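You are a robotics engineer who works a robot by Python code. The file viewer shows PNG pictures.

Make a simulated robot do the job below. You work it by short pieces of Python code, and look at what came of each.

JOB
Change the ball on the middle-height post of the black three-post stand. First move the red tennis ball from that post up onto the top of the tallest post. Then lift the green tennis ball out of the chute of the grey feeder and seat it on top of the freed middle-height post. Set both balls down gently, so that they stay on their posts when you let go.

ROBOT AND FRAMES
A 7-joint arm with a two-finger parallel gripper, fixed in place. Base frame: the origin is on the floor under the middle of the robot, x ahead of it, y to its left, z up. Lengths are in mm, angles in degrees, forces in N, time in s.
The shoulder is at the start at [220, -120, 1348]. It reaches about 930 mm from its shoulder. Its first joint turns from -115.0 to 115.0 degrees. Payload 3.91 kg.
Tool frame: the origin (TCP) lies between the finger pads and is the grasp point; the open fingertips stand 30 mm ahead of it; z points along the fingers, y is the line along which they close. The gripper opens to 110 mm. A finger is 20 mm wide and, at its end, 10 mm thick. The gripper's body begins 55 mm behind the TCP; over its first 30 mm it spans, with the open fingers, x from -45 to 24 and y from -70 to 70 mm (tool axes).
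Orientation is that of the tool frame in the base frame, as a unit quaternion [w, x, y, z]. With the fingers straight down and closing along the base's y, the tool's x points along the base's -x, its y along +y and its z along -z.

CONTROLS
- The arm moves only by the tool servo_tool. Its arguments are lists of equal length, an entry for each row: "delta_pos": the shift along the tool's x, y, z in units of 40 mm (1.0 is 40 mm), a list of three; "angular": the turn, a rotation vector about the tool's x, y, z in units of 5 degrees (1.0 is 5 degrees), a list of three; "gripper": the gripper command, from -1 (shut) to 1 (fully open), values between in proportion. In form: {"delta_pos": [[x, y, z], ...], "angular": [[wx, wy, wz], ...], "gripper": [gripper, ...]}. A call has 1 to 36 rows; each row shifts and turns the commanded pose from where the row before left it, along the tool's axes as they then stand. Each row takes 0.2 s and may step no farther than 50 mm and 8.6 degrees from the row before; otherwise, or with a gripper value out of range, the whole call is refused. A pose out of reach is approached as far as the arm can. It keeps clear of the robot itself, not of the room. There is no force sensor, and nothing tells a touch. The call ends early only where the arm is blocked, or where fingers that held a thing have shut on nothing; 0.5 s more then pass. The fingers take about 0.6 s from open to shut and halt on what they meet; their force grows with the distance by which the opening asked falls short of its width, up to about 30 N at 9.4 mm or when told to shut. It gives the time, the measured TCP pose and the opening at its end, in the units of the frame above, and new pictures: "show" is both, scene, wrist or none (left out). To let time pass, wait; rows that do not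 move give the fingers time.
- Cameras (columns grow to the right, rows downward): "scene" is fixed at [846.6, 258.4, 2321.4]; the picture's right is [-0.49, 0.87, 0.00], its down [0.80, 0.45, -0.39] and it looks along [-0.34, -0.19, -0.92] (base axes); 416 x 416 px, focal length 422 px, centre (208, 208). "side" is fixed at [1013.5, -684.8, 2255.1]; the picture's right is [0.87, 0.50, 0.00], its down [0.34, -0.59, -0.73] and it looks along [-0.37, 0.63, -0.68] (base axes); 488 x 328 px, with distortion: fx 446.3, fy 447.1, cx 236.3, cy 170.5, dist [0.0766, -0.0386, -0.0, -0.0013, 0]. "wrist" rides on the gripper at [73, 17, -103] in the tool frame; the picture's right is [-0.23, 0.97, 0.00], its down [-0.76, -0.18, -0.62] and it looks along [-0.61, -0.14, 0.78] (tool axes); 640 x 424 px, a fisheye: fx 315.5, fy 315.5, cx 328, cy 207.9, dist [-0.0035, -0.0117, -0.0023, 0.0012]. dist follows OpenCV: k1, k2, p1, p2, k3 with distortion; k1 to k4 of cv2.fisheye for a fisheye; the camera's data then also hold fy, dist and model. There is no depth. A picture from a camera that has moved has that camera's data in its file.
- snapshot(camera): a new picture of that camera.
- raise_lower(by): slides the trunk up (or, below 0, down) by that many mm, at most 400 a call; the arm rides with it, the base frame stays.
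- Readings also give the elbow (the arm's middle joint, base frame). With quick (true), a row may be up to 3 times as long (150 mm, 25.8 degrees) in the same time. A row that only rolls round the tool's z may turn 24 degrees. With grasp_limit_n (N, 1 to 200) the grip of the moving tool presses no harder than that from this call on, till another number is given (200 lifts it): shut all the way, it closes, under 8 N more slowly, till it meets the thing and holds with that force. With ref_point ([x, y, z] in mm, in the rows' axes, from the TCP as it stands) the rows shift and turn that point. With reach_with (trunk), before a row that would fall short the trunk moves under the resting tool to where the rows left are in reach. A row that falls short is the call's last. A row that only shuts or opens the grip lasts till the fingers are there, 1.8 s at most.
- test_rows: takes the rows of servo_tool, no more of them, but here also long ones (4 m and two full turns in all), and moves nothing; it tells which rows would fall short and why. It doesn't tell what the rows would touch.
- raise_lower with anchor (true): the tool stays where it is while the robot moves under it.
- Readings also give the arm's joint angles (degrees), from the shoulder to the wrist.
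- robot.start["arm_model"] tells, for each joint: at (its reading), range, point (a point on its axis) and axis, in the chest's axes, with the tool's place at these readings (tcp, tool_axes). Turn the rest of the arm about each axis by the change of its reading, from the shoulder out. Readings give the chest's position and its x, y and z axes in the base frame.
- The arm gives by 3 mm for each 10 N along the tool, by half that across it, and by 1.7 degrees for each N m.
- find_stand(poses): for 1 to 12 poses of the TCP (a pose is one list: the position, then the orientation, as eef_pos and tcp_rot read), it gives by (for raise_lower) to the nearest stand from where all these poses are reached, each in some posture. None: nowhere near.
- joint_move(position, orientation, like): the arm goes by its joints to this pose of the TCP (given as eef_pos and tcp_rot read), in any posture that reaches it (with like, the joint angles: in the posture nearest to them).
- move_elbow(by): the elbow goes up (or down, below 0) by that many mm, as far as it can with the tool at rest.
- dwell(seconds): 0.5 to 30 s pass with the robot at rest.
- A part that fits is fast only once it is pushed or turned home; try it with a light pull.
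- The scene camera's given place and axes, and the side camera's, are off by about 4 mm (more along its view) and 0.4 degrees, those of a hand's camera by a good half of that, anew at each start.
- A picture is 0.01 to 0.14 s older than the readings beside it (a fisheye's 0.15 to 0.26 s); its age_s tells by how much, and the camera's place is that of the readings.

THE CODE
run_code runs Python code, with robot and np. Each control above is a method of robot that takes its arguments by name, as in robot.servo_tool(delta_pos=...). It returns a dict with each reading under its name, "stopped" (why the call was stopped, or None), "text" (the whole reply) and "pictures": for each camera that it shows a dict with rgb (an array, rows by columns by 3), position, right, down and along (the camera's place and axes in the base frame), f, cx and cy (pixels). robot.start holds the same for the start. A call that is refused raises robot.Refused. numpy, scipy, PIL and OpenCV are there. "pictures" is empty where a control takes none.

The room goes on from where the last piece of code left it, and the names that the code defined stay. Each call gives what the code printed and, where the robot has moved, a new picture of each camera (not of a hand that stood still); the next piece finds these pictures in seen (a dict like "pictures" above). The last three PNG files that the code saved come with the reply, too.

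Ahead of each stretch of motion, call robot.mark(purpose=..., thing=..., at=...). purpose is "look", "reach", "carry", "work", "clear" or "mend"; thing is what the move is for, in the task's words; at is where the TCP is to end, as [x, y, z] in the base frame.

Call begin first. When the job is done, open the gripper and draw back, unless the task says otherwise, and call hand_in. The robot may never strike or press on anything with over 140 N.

Request:
begin()

```text
The code runs in /workdir/runs/start0.
t: 0.0
eef_pos: [502.6, -16.8, 1696.3]
tcp_rot: [0.001, 0.0, 1.0, -0.001]
gripper_width: 110.0
joint angles: [-23.3, -4.8, -2.8, 71.1, -0.3, 113.7, 20.4]
elbow: [226.9, -120.2, 1730.7]
trunk travel left (down, up): [-923.0, 67.0]
chest position: [221.4, -0.4, 1346.8]
chest axes: [[1.0, 0.0004, -0.0006], [-0.0004, 1.0, 0.0004], [0.0006, -0.0004, 1.0]]
at 0 s; pictures: scene, wrist, side
```

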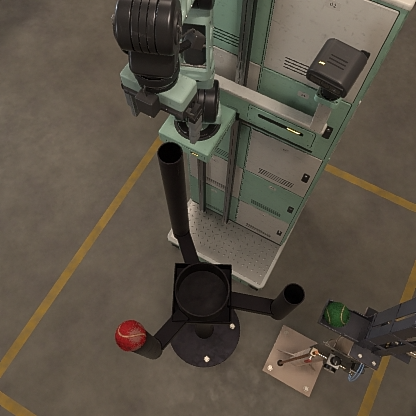

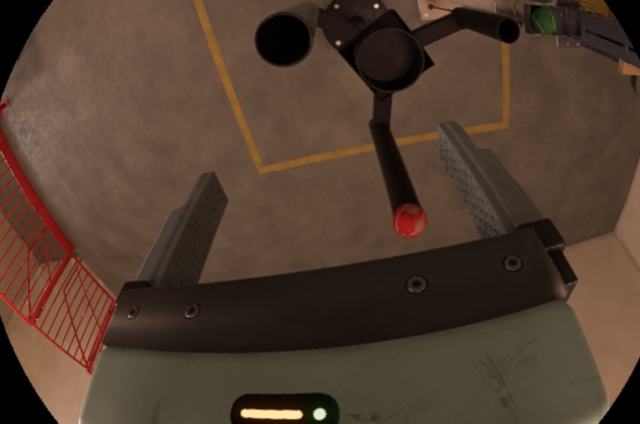

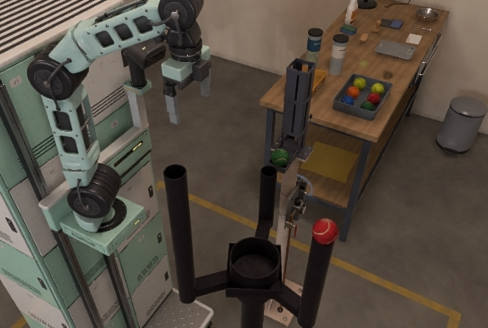

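```python
import cv2, json
from PIL import Image
S=robot.start
print(S.keys())
for k,v in S.items():
    if k not in('pictures',): print(k, v)
for c,p in S['pictures'].items():
    print(c,{k:v for k,v in p.items() if k!='rgb'})
    im=Image.fromarray(p['rgb']); im.resize((im.width*3,im.height*3),Image.LANCZOS).save(f'{c}0.png')
```

```text
dict_keys(['stopped', 'text', 't', 'eef_pos', 'tcp_rot', 'gripper_width', 'joint angles', 'elbow', 'trunk travel left (down, up)', 'chest position', 'chest axes', 'pictures', 'arm_model'])
stopped None
text t: 0.0
eef_pos: [502.6, -16.8, 1696.3]
tcp_rot: [0.001, 0.0, 1.0, -0.001]
gripper_width: 110.0
joint angles: [-23.3, -4.8, -2.8, 71.1, -0.3, 113.7, 20.4]
elbow: [226.9, -120.2, 1730.7]
trunk travel left (down, up): [-923.0, 67.0]
chest position: [221.4, -0.4, 1346.8]
chest axes: [[1.0, 0.0004, -0.0006], [-0.0004, 1.0, 0.0004], [0.0006, -0.0004, 1.0]]
t 0.0
eef_pos [502.6, -16.8, 1696.3]
tcp_rot [0.001, 0.0, 1.0, -0.001]
gripper_width 110.0
joint angles [-23.3, -4.8, -2.8, 71.1, -0.3, 113.7, 20.4]
elbow [226.9, -120.2, 1730.7]
trunk travel left (down, up) [-923.0, 67.0]
chest position [221.4, -0.4, 1346.8]
chest axes [[1.0, 0.0004, -0.0006], [-0.0004, 1.0, 0.0004], [0.0006, -0.0004, 1.0]]
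arm_model {'at': [-23.28, -4.81, -2.76, 71.11, -0.27, 113.69, 20.41], 'range': [[-112.0, 112.0], [-18.0, 155.0], [-147.0, 147.0], [2.0, 147.0], [-164.0, 164.0], [-115.0, 115.0], [-172.0, 172.0]], 'point': [[-0.8, -119.5, -99.6], [-0.9, -119.4, 0.4], [-9.7, -123.2, 114.5], [5.0, -118.6, 383.8], [83.6, -89.5, 462.2], [281.0, -15.9, 554.8], [281.1, -15.9, 484.8]], 'axis': [[0.0006, -0.0004, -1.0], [-0.3953, 0.9186, -0.0006], [-0.0776, -0.0327, 0.9964], [-0.3508, 0.9364, 0.0034], [0.8578, 0.3199, 0.4022], [-0.3491, 0.9371, -0.0008], [0.0007, -0.0006, -1.0]], 'slides': [False, False, False, False, False, False, False], 'tcp': [281.2, -16.0, 349.8], 'tool_axes': [[-1.0, -0.0004, -0.0007], [-0.0004, 1.0, -0.0006], [0.0007, -0.0006, -1.0]]}
scene {'position': array([ 846.6,  258.4, 2321.4]), 'right': array([-0.4881,  0.8728,  0.    ]), 'down': array([ 0.8038,  0.4495, -0.3897]), 'along': array([-0.3401, -0.1902, -0.9209]), 'f': 422.5, 'cx': 208.0, 'cy': 208.0, 'age_s': 0.103}
wrist {'position': array([ 4.3060e+02, -5.0000e-01,  1.7997e+03]), 'right': array([ 2.266e-01,  9.740e-01, -1.000e-04]), 'down': array([ 0.7624, -0.1773,  0.6223]), 'along': array([ 0.6061, -0.1411, -0.7827]), 'f': 315.5, 'cx': 328.0, 'cy': 207.9, 'fy': 315.5, 'dist': array([-0.0035, -0.0117, -0.0023,  0.0012]), 'model': 'fisheye', 'age_s': 0.231}
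side {'position': array([1013.5, -684.8, 2255.1]), 'right': array([0.8657, 0.5005, 0.    ]), 'down': array([ 0.3413, -0.5904, -0.7314]), 'along': array([-0.3661,  0.6332, -0.6819]), 'f': 446.3, 'cx': 236.3, 'cy': 170.5, 'fy': 447.1, 'dist': array([ 0.0766, -0.0386, -0.    , -0.0013,  0.    ]), 'model': 'radial', 'age_s': 0.079}
at 0 s; pictures: scene0.png, wrist0.png, side0.png
```

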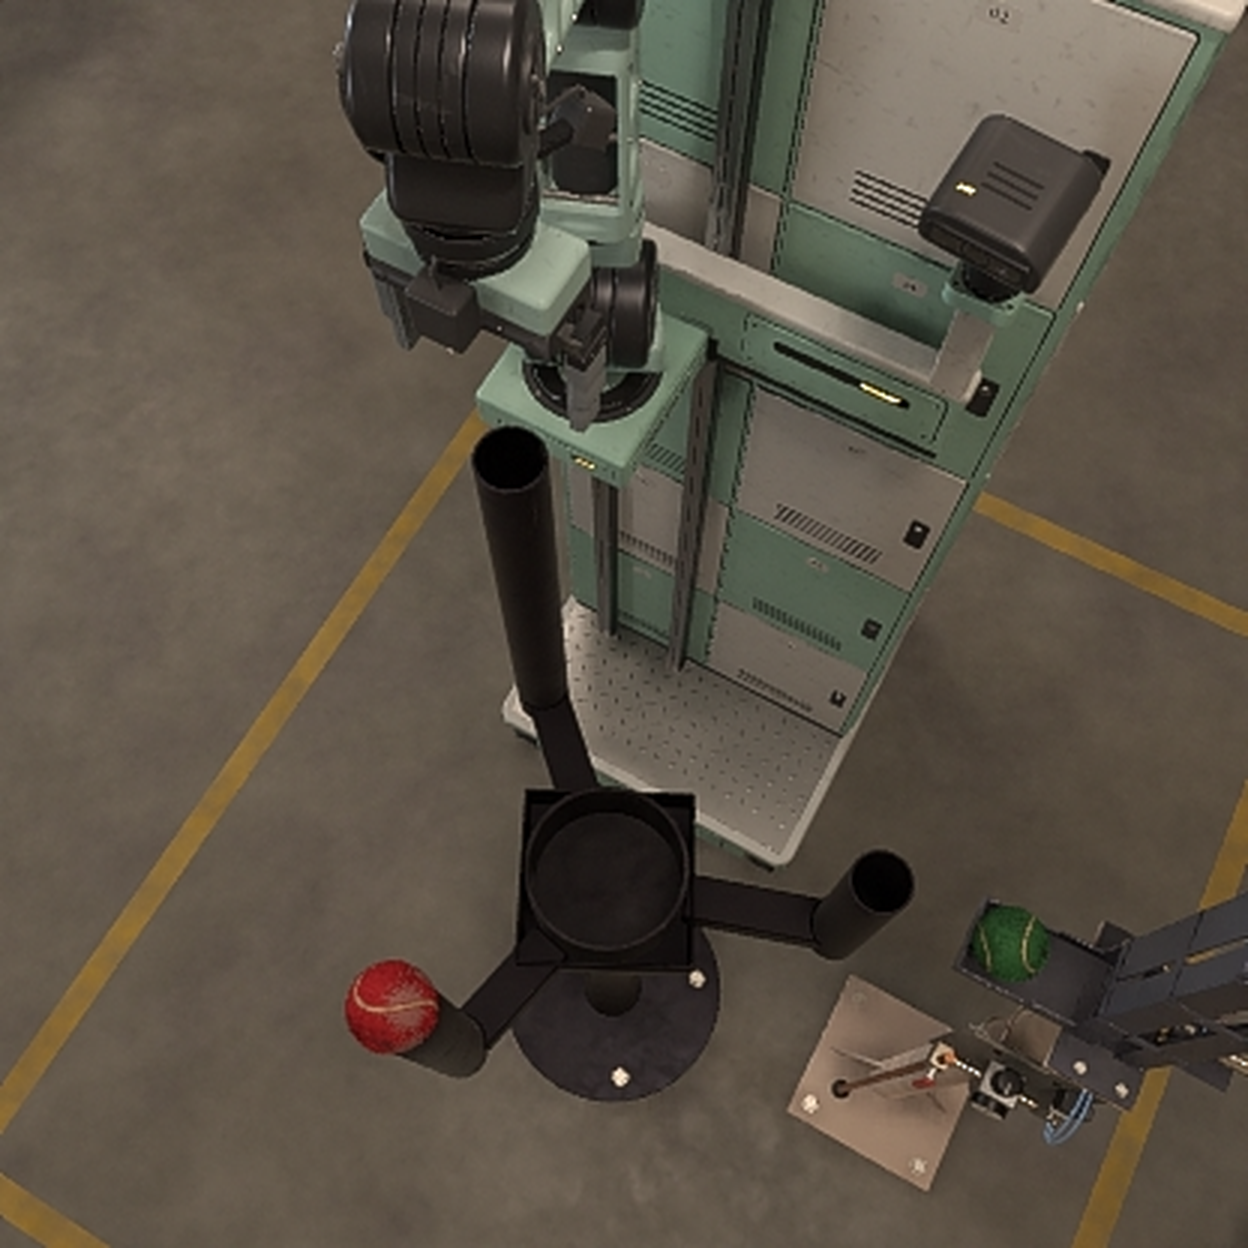

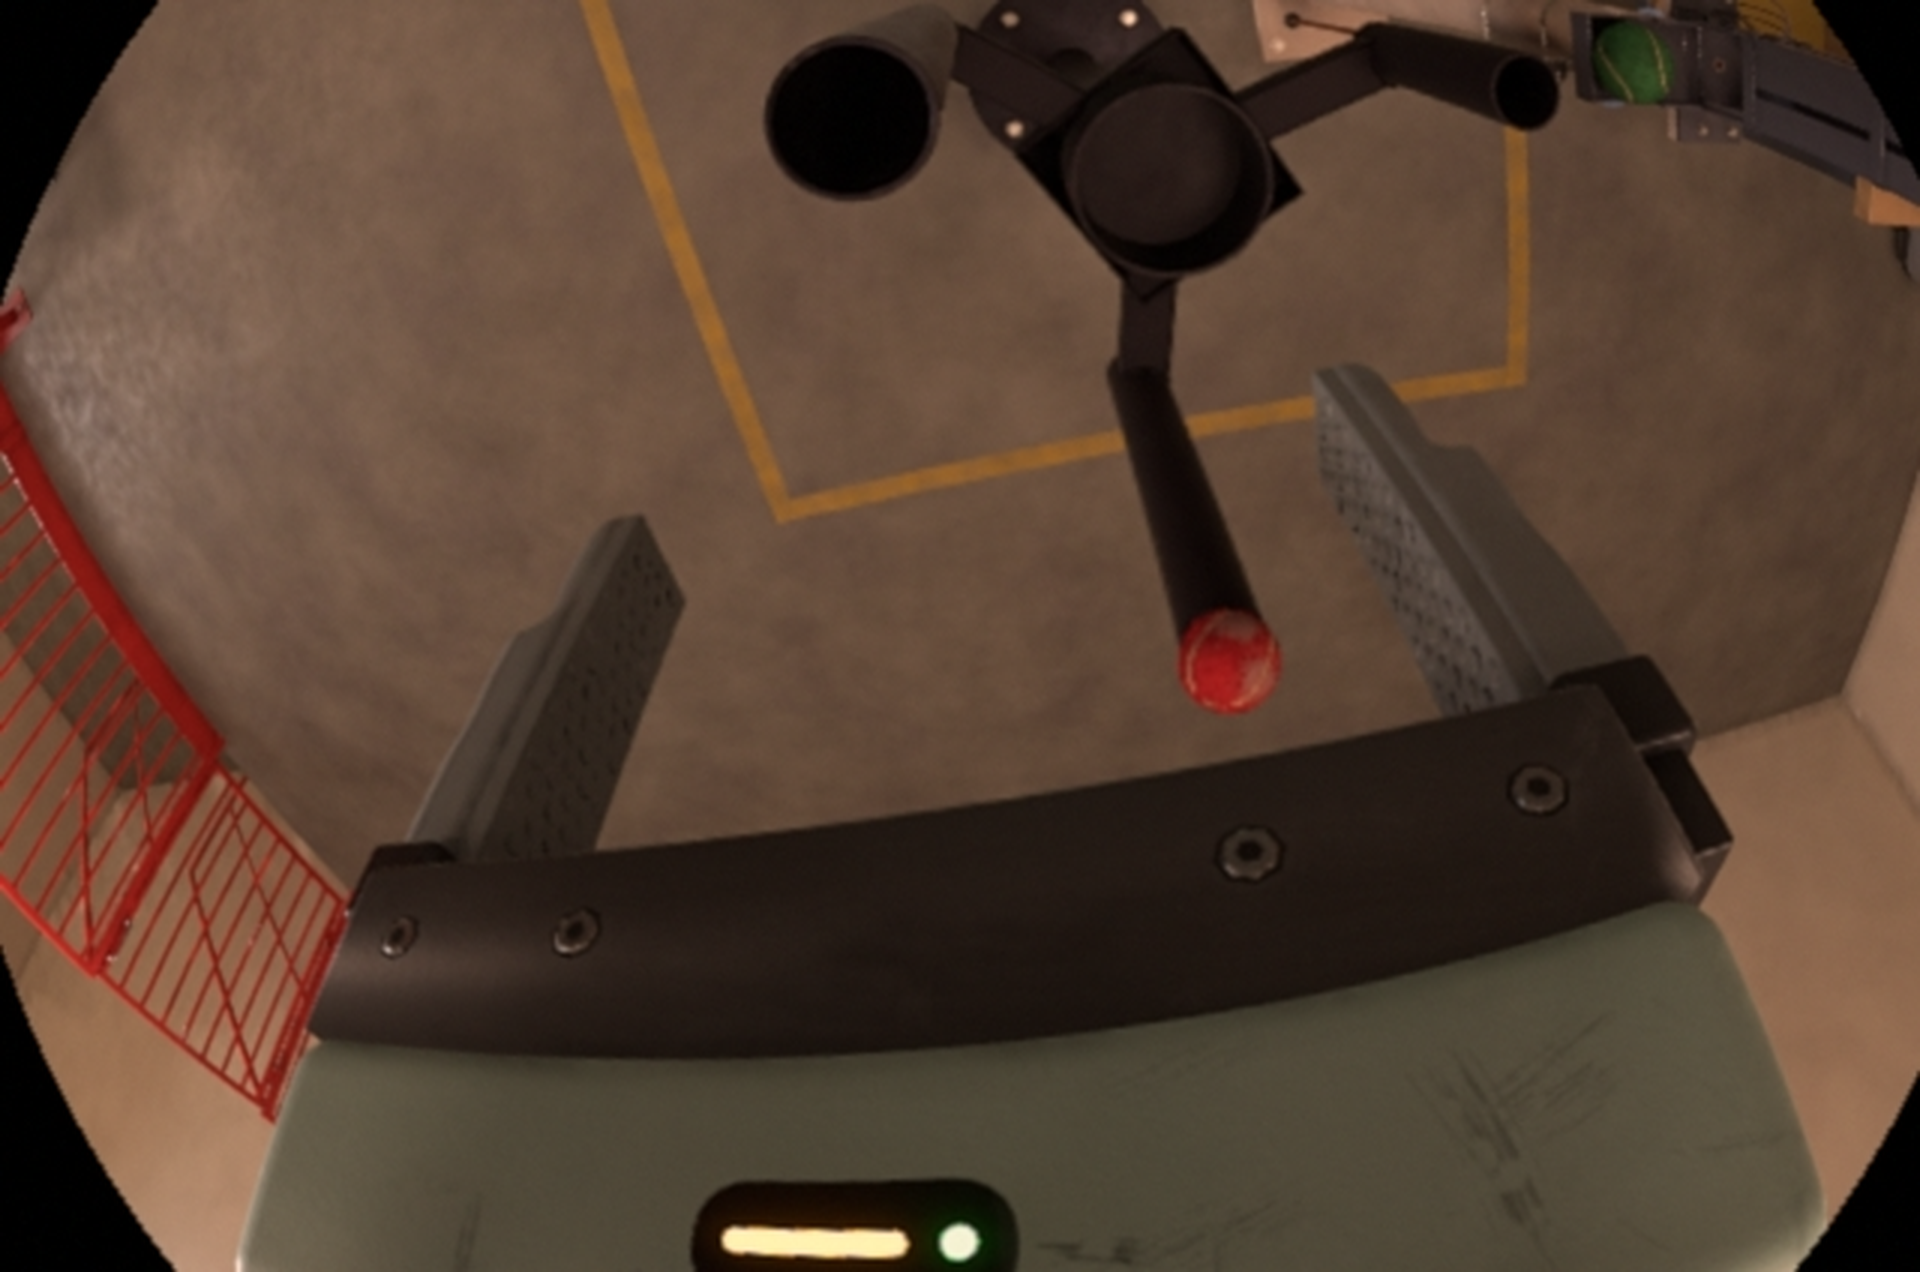

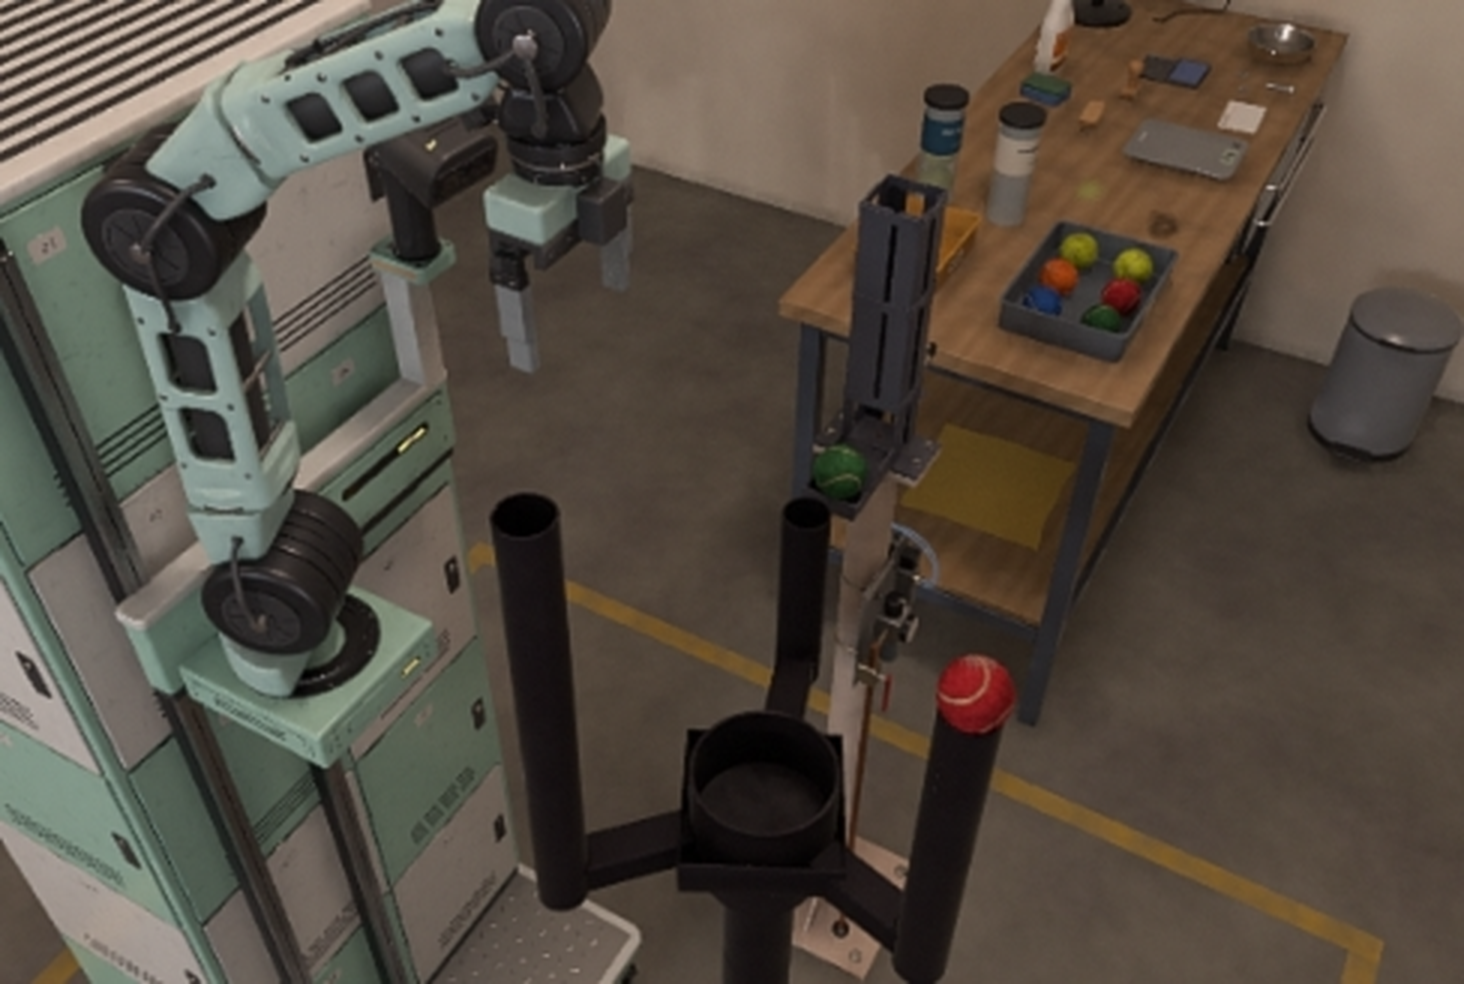

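```python
from scipy.spatial.transform import Rotation as Rot
from scipy.optimize import least_squares
def camR(p):
    R=np.array([p['right'],p['down'],p['along']],float)
    u,s,vt=np.linalg.svd(R); return u@vt
def proj(p,X):
    X=np.atleast_2d(np.array(X,float)); c=(X-p['position'])@camR(p).T
    x=c[:,0]/c[:,2]; y=c[:,1]/c[:,2]; m=p.get('model'); fy=p.get('fy',p['f'])
    if m=='fisheye':
        rr=np.hypot(c[:,0],c[:,1]); th=np.arctan2(rr,c[:,2]); k=p['dist']
        td=th*(1+k[0]*th**2+k[1]*th**4+k[2]*th**6+k[3]*th**8)
        x=c[:,0]/rr*td; y=c[:,1]/rr*td
    elif m=='radial':
        k1,k2,p1,p2,k3=p['dist']; r2=x*x+y*y; g=1+k1*r2+k2*r2**2+k3*r2**3
        x,y=x*g+2*p1*x*y+p2*(r2+2*x*x), y*g+p1*(r2+2*y*y)+2*p2*x*y
    return np.stack([p['f']*x+p['cx'],fy*y+p['cy']],1)
def rays(p,uv):
    uv=np.atleast_2d(np.array(uv,float)); m=p.get('model'); fy=p.get('fy',p['f'])
    x=(uv[:,0]-p['cx'])/p['f']; y=(uv[:,1]-p['cy'])/fy
    if m=='fisheye':
        td=np.hypot(x,y); th=td.copy(); k=p['dist']
        for i in range(20): th=td/(1+k[0]*th**2+k[1]*th**4+k[2]*th**6+k[3]*th**8)
        d=np.stack([x/td*np.sin(th),y/td*np.sin(th),np.cos(th)],1)
    else:
        if m=='radial':
            q=cv2.undistortPoints(np.stack([x,y],1)[:,None],np.eye(3),np.array(p['dist']))[:,0]; x,y=q[:,0],q[:,1]
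        d=np.stack([x,y,np.ones_like(x)],1)
    d=d@camR(p); return d/np.linalg.norm(d,axis=1)[:,None]
def tri(obs):
    A=np.zeros((3,3));b=np.zeros(3)
    for p,uv in obs:
        d=rays(p,uv)[0]; M=np.eye(3)-np.outer(d,d); A+=M; b+=M@p['position']
    X=np.linalg.solve(A,b)
    return X,[np.round(proj(p,X)[0]-np.array(uv),1) for p,uv in obs]
def crop(p,x0,y0,x1,y1,s=10,gam=1.0,pts=None):
    a=p['rgb'][y0:y1,x0:x1].astype(float)/255
    a=(a**gam*255).astype(np.uint8)
    a=cv2.resize(a,None,fx=s,fy=s,interpolation=cv2.INTER_CUBIC)
    if pts is not None:
        for u,v in pts:
            cv2.circle(a,(int(round((u-x0+.5)*s-.5)),int(round((v-y0+.5)*s-.5))),1,(0,255,255),-1)
    return a
def save(a,n): Image.fromarray(a).save(n)
P0=S['pictures']; sc,wr,sd=P0['scene'],P0['wrist'],P0['side']
def q3(u,v): return ((u+.5)/3-.5,(v+.5)/3-.5)
for n,o in dict(red=[(392,1006),(1229,660),(976,693)],green=[(1009,943),(1633,63),(839,472)],tall=[(510,458),(850,117),(525,514)],low=[(882,881),(1526,92),(805,513)]).items():
    ob=[(p,q3(*uv)) for p,uv in zip((sc,wr,sd),o)]
    print(n,tri(ob), tri([ob[0],ob[2]])[0])
save(crop(sc,300,270,416,400,9,.6),'a.png')
save(crop(sd,250,45,335,185,8,.6),'b.png')
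save(crop(wr,500,0,640,90,9,.6),'c.png')
```

```text
red (array([ 839.26340777,   62.22610327, 1358.50210999]), [array([1.2, 1.2]), array([-0.2,  1.9]), array([-1.7,  0.5])]) [ 841.057879     60.28391872 1364.95564115]
green (array([ 521.18411862,  474.63629897, 1157.50394364]), [array([0.7, 1. ]), array([0.4, 1.5]), array([-1.7,  0.1])]) [ 525.27695791  471.2710022  1164.42721275]
tall (array([ 463.670231  ,  -52.78589686, 1488.21162709]), [array([0.9, 1.4]), array([-0.2,  3.1]), array([-1.9, -0.4])]) [ 467.01507725  -53.92738511 1491.67205853]
low (array([ 537.70127243,  347.427019  , 1198.74347231]), [array([0.4, 1. ]), array([0.5, 1.3]), array([-1.5,  0.1])]) [ 540.67802195  345.63691966 1203.81074296]
at 0 s; pictures: a.png, b.png, c.png
```

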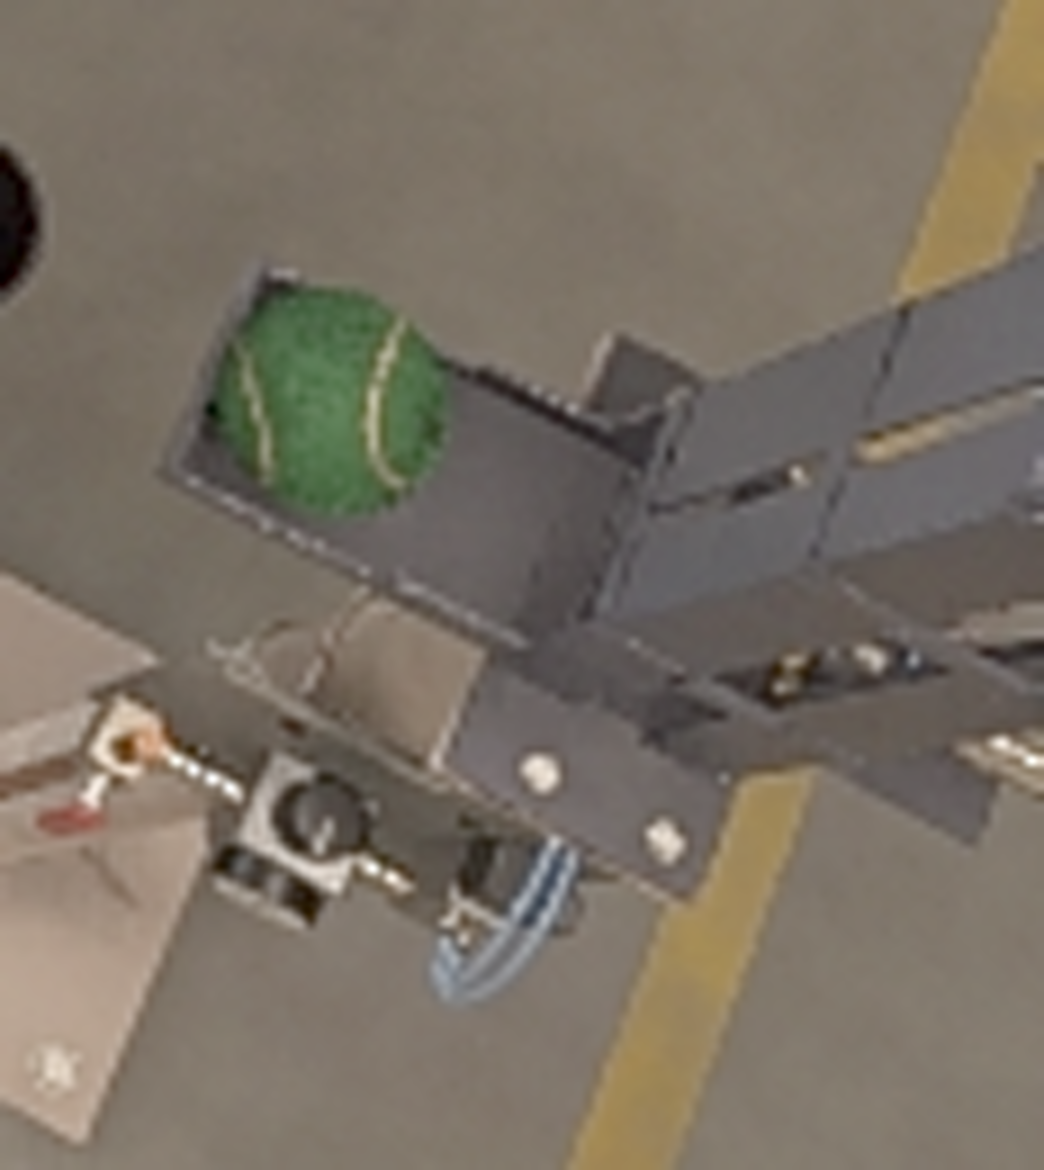

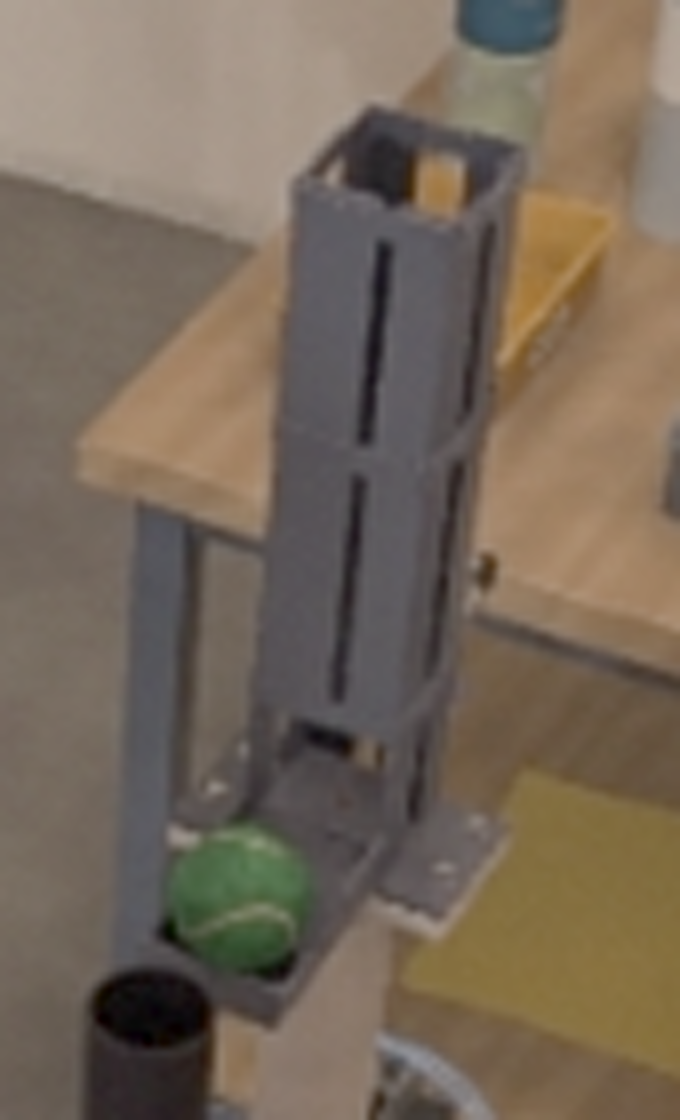

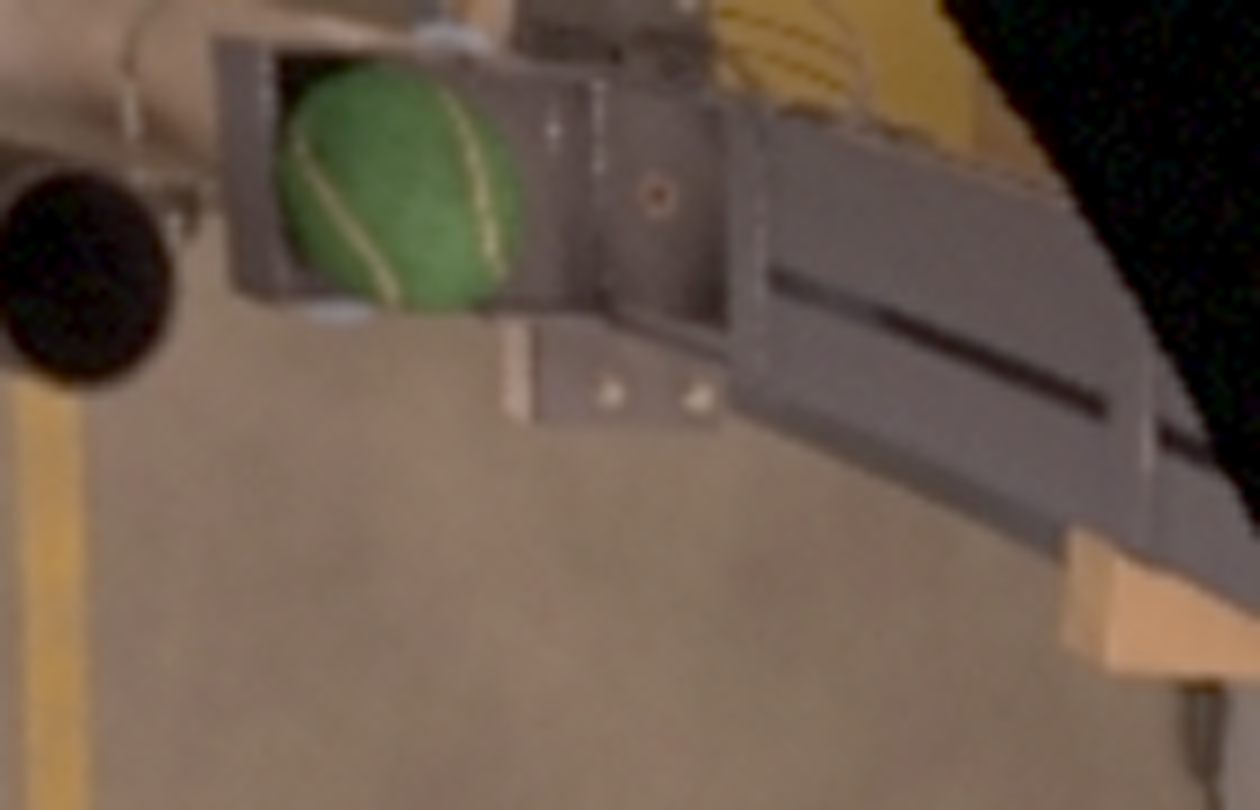

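```python
def cq(x0,y0,s): return lambda u,v:(x0+(u+.5)/s-.5,y0+(v+.5)/s-.5)
A=cq(300,270,9);B=cq(250,45,8);C=cq(500,0,9)
print('chute front +x top',tri([(sc,A(165,472)),(sd,B(278,990)),(wr,C(278,295))]))
print('chute front -x top',tri([(sc,A(262,262)),(sd,B(152,935)),(wr,C(265,48))]))
print('bolt1',tri([(sc,A(540,773)),(sd,B(443,866)),(wr,C(610,393))]))
print('bolt2',tri([(sc,A(665,842)),(sd,B(476,826)),(wr,C(698,398))]))
print('tower mid +x front',tri([(sc,A(812,567)),(sd,B(432,465)),(wr,C(1148,470))]))
print('tower mid -x front',tri([(sc,A(910,303)),(sd,B(278,425))]))
print('tower low +x front',tri([(sc,A(590,620)),(sd,B(408,725)),(wr,C(757,372))]))
print('tower low -x front',tri([(sc,A(690,392)),(sd,B(255,690)),(wr,C(760,105))]))
def atplane(p,uv,ax,val):
    d=rays(p,uv)[0]; t=(val-p['position'][ax])/d[ax]; return p['position']+t*d
print(atplane(sd,B(297,183),1,580),atplane(sd,B(455,222),1,580))
save(crop(sd,260,130,320,180,16,.5),'a.png')
save(crop(sc,310,292,380,350,15,.5),'b.png')
save(crop(sd,150,0,230,135,8,.7),'c.png')
```

```text
chute front +x top (array([ 556.7815732 ,  445.01261565, 1138.22071544]), [array([1.7, 0.4]), array([-1.8,  0.6]), array([0.3, 2.7])])
chute front -x top (array([ 488.67913249,  444.35966543, 1143.33666416]), [array([0.9, 1.3]), array([-2.6,  0.3]), array([1. , 2.6])])
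bolt1 (array([ 582.32877043,  577.85196759, 1125.71160378]), [array([0.9, 1. ]), array([-1.7,  0.4]), array([0.5, 1.6])])
bolt2 (array([ 582.56015401,  617.93291416, 1122.39745584]), [array([0.7, 1.3]), array([-1.7,  0.3]), array([0.4, 1.4])])
tower mid +x front (array([ 549.07545458,  566.4966524 , 1349.3850499 ]), [array([4.8, 0.8]), array([-3.8,  1.2]), array([-0.5,  6.3])])
tower mid -x front (array([ 490.15347998,  551.32615211, 1366.66605903]), [array([-0.5,  1.9]), array([-1.1, -0.5])])
tower low +x front (array([ 558.52515763,  553.92042595, 1218.14769821]), [array([2.1, 1.8]), array([-3.3,  0.7]), array([0.6, 3.7])])
tower low -x front (array([ 484.30573736,  555.8313685 , 1213.83449881]), [array([1.5, 1.5]), array([-2.1, -0.4]), array([-0.8,  2.2])])
[ 481.4387999  580.        1466.9161218] [ 554.23170575  580.         1469.4750029 ]
at 0 s; pictures: a.png, b.png, c.png
```

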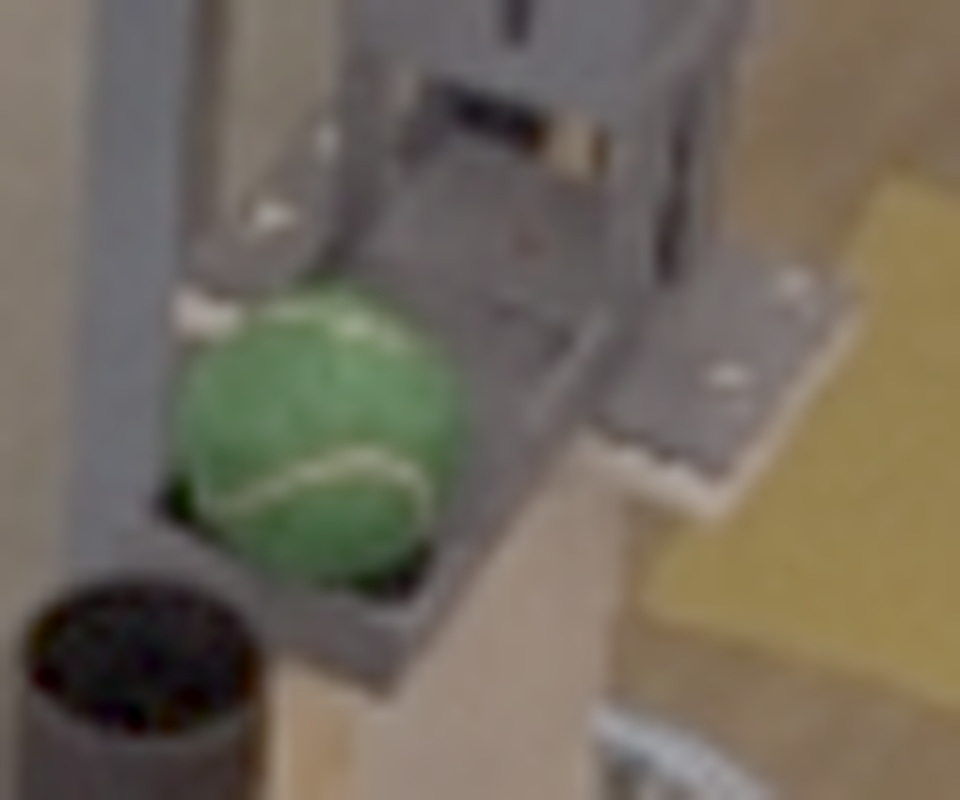

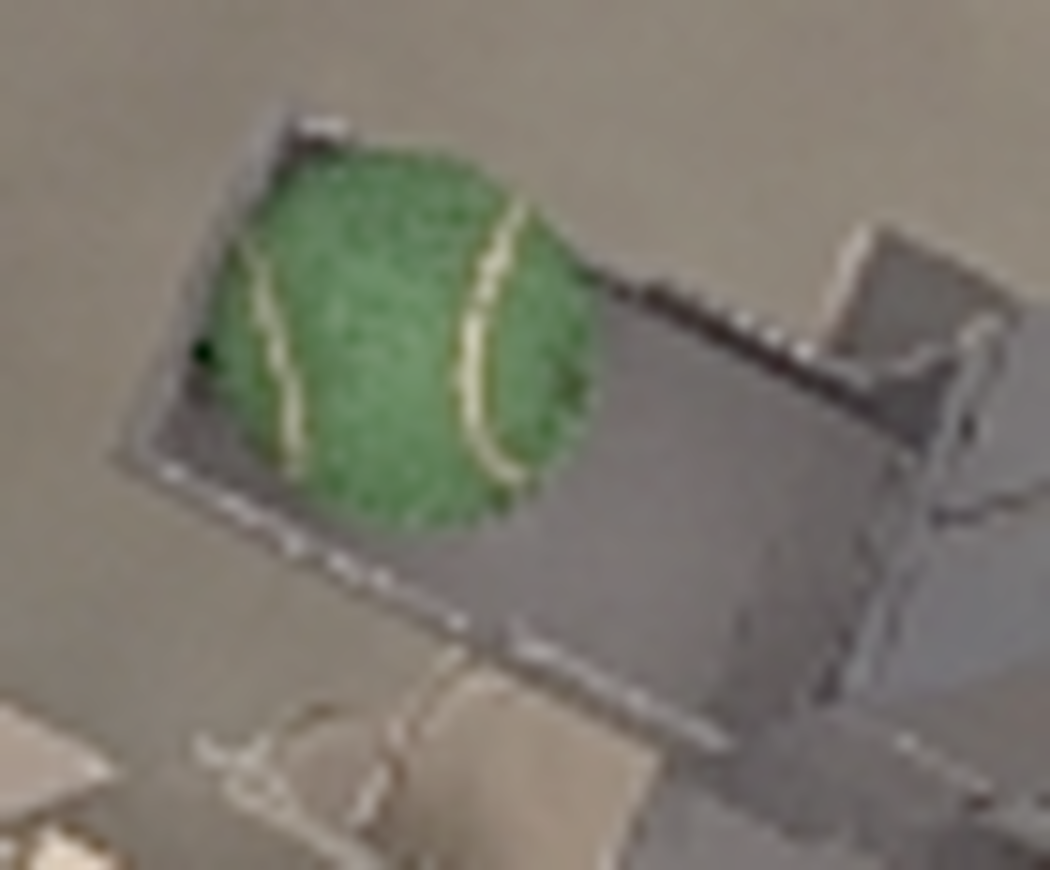

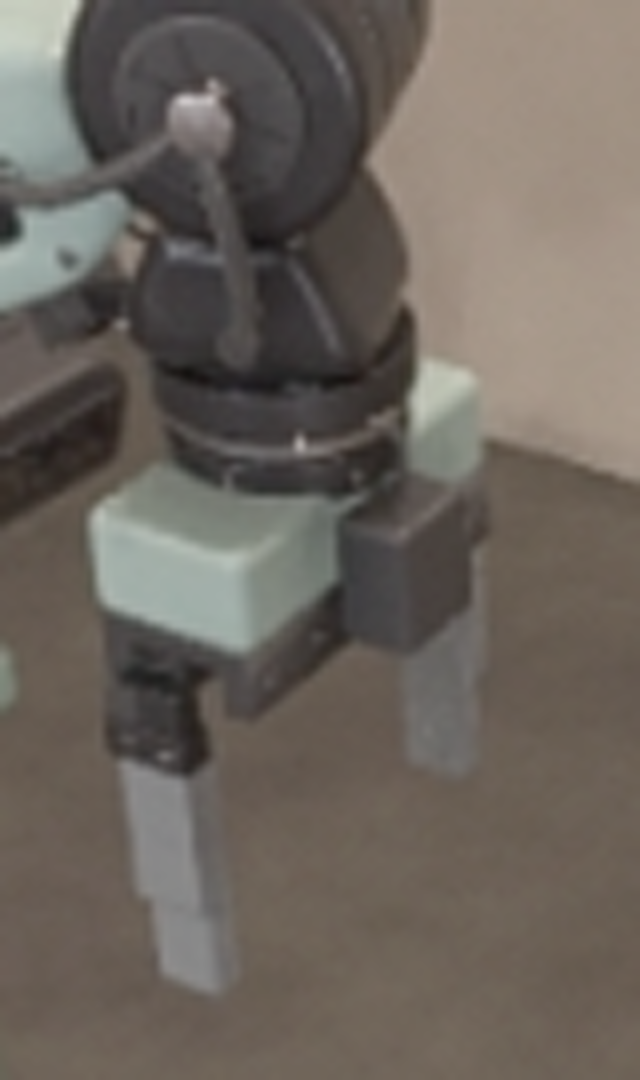

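```python
AM=S['arm_model']; q0=np.array(AM['at']); JP=np.array(AM['point']); JA=np.array(AM['axis']); JA/=np.linalg.norm(JA,axis=1)[:,None]; RNG=np.array(AM['range'])
T_ax=np.array(AM['tool_axes']).T
def fk(q,chest):
    R=np.eye(3); t=np.zeros(3); pts=[]; Ts=[]
    for i in range(7):
        pts.append(R@JP[i]+t)
        Ri=Rot.from_rotvec(JA[i]*np.radians(q[i]-q0[i])).as_matrix()
        t=R@(JP[i]-Ri@JP[i])+t; R=R@Ri; Ts.append((R.copy(),t+chest))
    return R@np.array(AM['tcp'])+t+chest, R@T_ax, np.array(pts)+chest, Ts
Rdown=np.diag([-1.,1,-1])
def ori(yaw,tilt): # tilt>0: fingers point outward along heading yaw
    return Rot.from_euler('z',yaw,degrees=True).as_matrix()@Rot.from_euler('y',-tilt,degrees=True).as_matrix()@Rdown
def q2R(q): return Rot.from_quat([q[1],q[2],q[3],q[0]]).as_matrix()
def R2q(R):
    x,y,z,w=Rot.from_matrix(R).as_quat(); return [w,x,y,z]
def ik(p,R,qi,chest,w3=0.0):
    def f(q):
        a,b,_,_=fk(q,chest)
        return np.r_[a-p,Rot.from_matrix(b@R.T).as_rotvec()*300,(q-qi)*0.02,w3*q[2]]
    r=least_squares(f,np.clip(qi,RNG[:,0]+.01,RNG[:,1]-.01),bounds=(RNG[:,0],RNG[:,1]))
    return r.x,np.linalg.norm(r.fun[:6])
def segd(X,a,b):
    t=np.clip((X-a)@(b-a)/((b-a)@(b-a)),0,1); return np.linalg.norm(X-a-t*(b-a))
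def links(q,chest):
    tcp,R,pts,Ts=fk(q,chest)
    up=Ts[2][0]@(JP[1]+JA[2]*381)+Ts[2][1]
    fo=Ts[3][0]@(JP[5]-JA[4]*338)+Ts[3][1]
    return dict(upper=(pts[1],up),upper2=(pts[1],pts[3]),fore=(fo,pts[5]),fore2=(pts[3],pts[5]),hand=(pts[5],tcp))
ch=np.array(S['chest position'])
RED=np.array([839.,62,1358]); TALL=np.array([464.,-53,1488]); GRN=np.array([521.,474.6,1157.5])
print(ori(0,30)[:,2])
for dz in (0,67):
  for tilt in (0,20,30,35,40,45,55):
    R=ori(16,tilt); c=ch+[0,0,dz]
    q,e=ik(RED-R[:,2]*12,R,q0,c,.05)
    L=links(q,c)
    print(dz,tilt,q.round(0),round(e,1),{k:round(segd(TALL+[0,0,22],*v)-33) for k,v in L.items()})
def rows_for(p0,R0,poses):
    dp=[];an=[]
    for p,R in poses:
        dp.append((R0.T@(p-p0)/40).tolist()); an.append((np.degrees(Rot.from_matrix(R0.T@R).as_rotvec())/5).tolist()); p0,R0=p,R
    return dp,an
p0=np.array(S['eef_pos']);R0=q2R(S['tcp_rot'])
R=ori(16,35)
dp,an=rows_for(p0,R0,[(RED-R[:,2]*110,R),(RED-R[:,2]*12,R)])
r=robot.test_rows(delta_pos=dp,angular=an,gripper=[1,1]); print(r)
im=cv2.resize(sd['rgb'],None,fx=3,fy=3,interpolation=cv2.INTER_CUBIC)
for k,(a,b) in links(q0,ch).items():
    u=(proj(sd,[a,b])+.5)*3
    cv2.line(im,tuple(u[0].astype(int).tolist()),tuple(u[1].astype(int).tolist()),(255,0,0),1)
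    for t in (0,.5,1):
        X=a+(b-a)*t; u=(proj(sd,X)[0]+.5)*3; rr=50*446*3/((X-sd['position'])@sd['along'])
        cv2.circle(im,tuple(u.astype(int).tolist()),int(rr),(255,255,0),1)
save(im,'a.png')
```

```text
[ 0.5        0.        -0.8660254]
0 0 [-16.  47.   0.  51.  -0.  83.   0.] 0.0 {'upper': 21, 'upper2': -8, 'fore': 90, 'fore2': 55, 'hand': 359}
0 20 [-16.  33.   0.  78.  -0.  49.   1.] 0.0 {'upper': 90, 'upper2': 62, 'fore': 128, 'fore2': 96, 'hand': 289}
0 30 [-16.  29.   1.  88.  -1.  33.   1.] 0.0 {'upper': 110, 'upper2': 83, 'fore': 126, 'fore2': 99, 'hand': 253}
0 35 [-16.  27.   1.  93.  -2.  25.   2.] 0.0 {'upper': 118, 'upper2': 92, 'fore': 122, 'fore2': 96, 'hand': 236}
0 40 [-15.  26.   1.  97.  -3.  17.   3.] 0.0 {'upper': 124, 'upper2': 98, 'fore': 115, 'fore2': 91, 'hand': 220}
0 45 [-15.  25.   2. 101.  -6.   9.   6.] 0.0 {'upper': 128, 'upper2': 102, 'fore': 107, 'fore2': 85, 'hand': 206}
0 55 [-19.  24.  -3. 108.  -6.  -7.   7.] 0.0 {'upper': 132, 'upper2': 106, 'fore': 90, 'fore2': 70, 'hand': 183}
67 0 [-16.  48.   0.  59.  -0.  73.   1.] 0.0 {'upper': 63, 'upper2': 38, 'fore': 147, 'fore2': 109, 'hand': 359}
67 20 [-16.  37.   1.  83.  -1.  40.   1.] 0.0 {'upper': 113, 'upper2': 89, 'fore': 171, 'fore2': 141, 'hand': 289}
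67 30 [-16.  33.   1.  93.  -2.  24.   2.] 0.0 {'upper': 127, 'upper2': 104, 'fore': 162, 'fore2': 138, 'hand': 253}
67 35 [-15.  32.   2.  97.  -4.  16.   4.] 0.0 {'upper': 131, 'upper2': 109, 'fore': 155, 'fore2': 133, 'hand': 236}
67 40 [-15.  31.   2. 101.  -8.   8.   7.] 0.0 {'upper': 135, 'upper2': 113, 'fore': 147, 'fore2': 126, 'hand': 220}
67 45 [-17.  30.  -1. 105. -10.  -0.  11.] 0.0 {'upper': 137, 'upper2': 115, 'fore': 137, 'fore2': 118, 'hand': 206}
67 55 [-19.  31.  -3. 111.  -3. -17.   4.] 0.0 {'upper': 136, 'upper2': 114, 'fore': 118, 'fore2': 100, 'hand': 183}
{'stopped': None, 'text': 'every row is in reach', 'every row is in reach': '', 'pictures': {}}
at 0 s; pictures: scene, wrist, side, a.png
```

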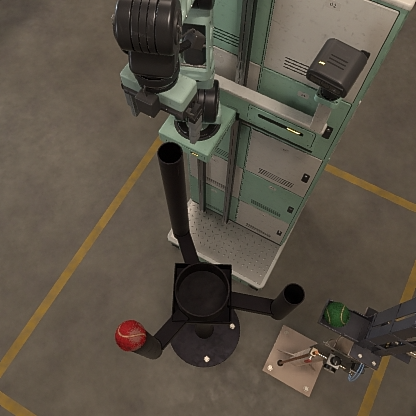

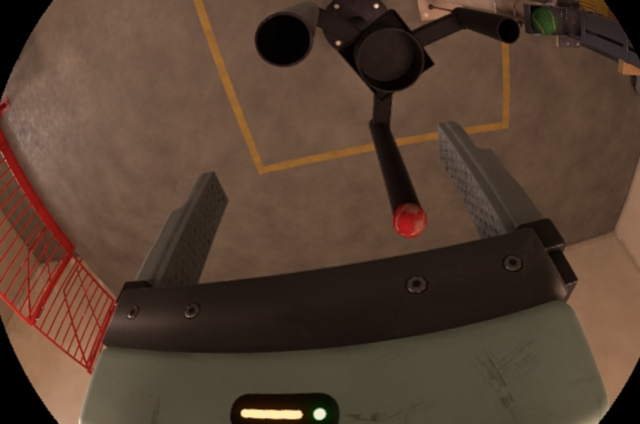

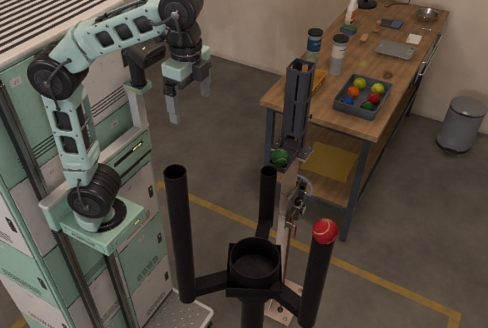

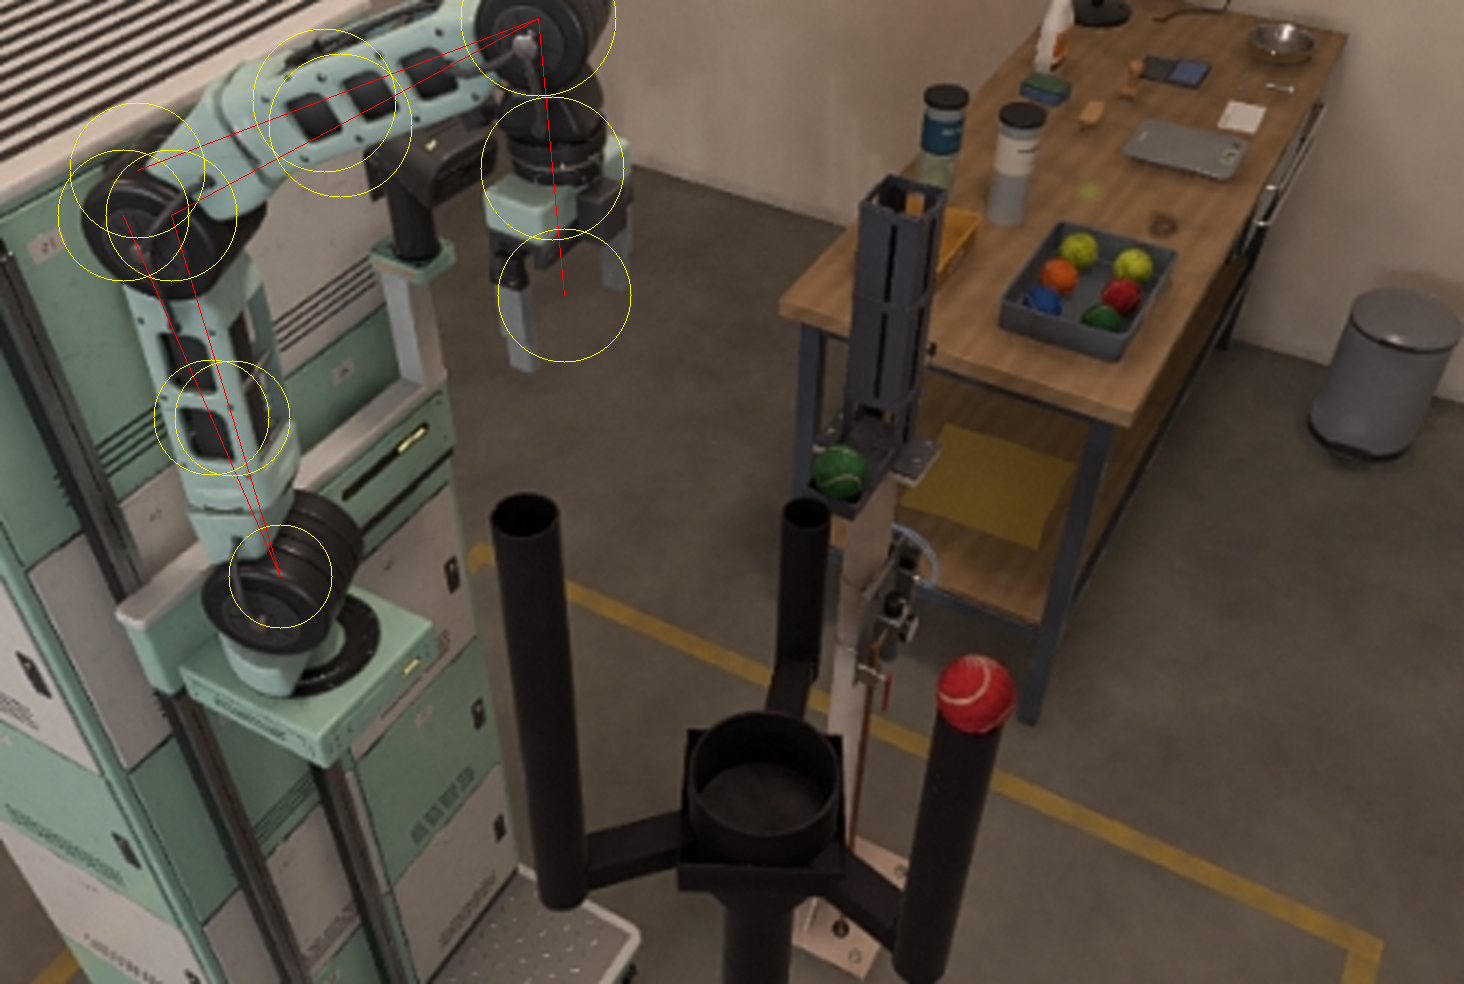

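```python
from scipy.ndimage import map_coordinates, gaussian_filter1d
def sphere_outline(p,c,r,n=72):
    d=c-p['position']; D=np.linalg.norm(d); d/=D
    a=np.cross(d,p['down']);a/=np.linalg.norm(a); b=np.cross(d,a); t=np.linspace(0,2*np.pi,n,endpoint=False)
    return c-d*r*r/D+r*np.sqrt(1-(r/D)**2)*(np.outer(np.cos(t),a)+np.outer(np.sin(t),b))
def ring(c,r,n=72):
    t=np.linspace(0,2*np.pi,n,endpoint=False); return c+r*np.stack([np.cos(t),np.sin(t),0*t],1)
def feat(p,kind):
    a=p['rgb'].astype(float)
    if kind=='red': return a[...,0]-a[...,1]
    if kind=='green': return a[...,1]-a[...,0]
    if kind=='dark': return -a.mean(2)
def edges(p,uv,kind,w=4,thr=3):
    F=feat(p,kind); tg=np.roll(uv,-1,0)-np.roll(uv,1,0); nn=np.stack([tg[:,1],-tg[:,0]],1); nn/=np.linalg.norm(nn,axis=1)[:,None]
    if ((uv-uv.mean(0))*nn).sum()<0: nn=-nn
    s=np.arange(-w,w+.01,.1); out=[]
    for u,n in zip(uv,nn):
        xy=u+np.outer(s,n)
        if xy.min()<0 or xy[:,0].max()>F.shape[1]-1 or xy[:,1].max()>F.shape[0]-1: continue
        v=map_coordinates(F,[xy[:,1],xy[:,0]],order=1); g=-gaussian_filter1d(v,6,order=1,mode='nearest')*10
        i=g.argmax()
        if g[i]>thr and 3<i<len(s)-4: out.append(xy[i])
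    return np.array(out)
def cone(p,e):
    d=rays(p,e)
    def f(x):
        a=x[:3]/np.linalg.norm(x[:3]); return np.r_[(np.arccos(d@a)-x[3])*p['f'],np.linalg.norm(x[:3])-1]
    a=d.mean(0);a/=np.linalg.norm(a)
    r=least_squares(f,np.r_[a,np.arccos(d@a).mean()],loss='cauchy',f_scale=.4)
    return r.x[:3]/np.linalg.norm(r.x[:3]),r.x[3],np.median(abs(r.fun))
E={};ims=[]
for n,c,k in (('red',RED,'red'),('green',GRN,'green'),('tall',TALL,'dark')):
    row=[]
    for cn,p in P0.items():
        uv=proj(p,sphere_outline(p,c.copy(),33) if n!='tall' else ring(c,27))
        uv-={'scene':[.9,1.2],'wrist':[0,2],'side':[-1.7,0]}[cn]
        e=edges(p,uv,k,3,2); E[n,cn]=e
        if n!='tall':
            a,h,res=cone(p,e); print(n,cn,proj(p,p['position']+a*100).round(2),'r=',np.sin(h)*np.linalg.norm(c-p['position']),res)
        m=uv.mean(0).astype(int); x0=max(0,m[0]-32);y0=max(0,m[1]-32)
        row.append(crop(p,x0,y0,x0+64,y0+64,7,.6,e))
    ims.append(np.hstack(row))
save(np.vstack(ims),'a.png')
```

```text
red scene [[130.12 335.27]] r= 32.47073421783798 0.19599630728673514
red wrist [[409.36 219.86]] r= 33.437895535778516 0.18266962052768973
red side [[324.77 231.03]] r= 32.59031115608716 0.12388740191965009
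green scene [[336.5  314.17]] r= 33.24530188736624 0.12389266586512798
green wrist [[544.04  20.24]] r= 33.82567875081778 0.3275944403849286
green side [[279.53 156.92]] r= 32.52657507929624 0.16004429191011368
at 0 s; pictures: a.png
```

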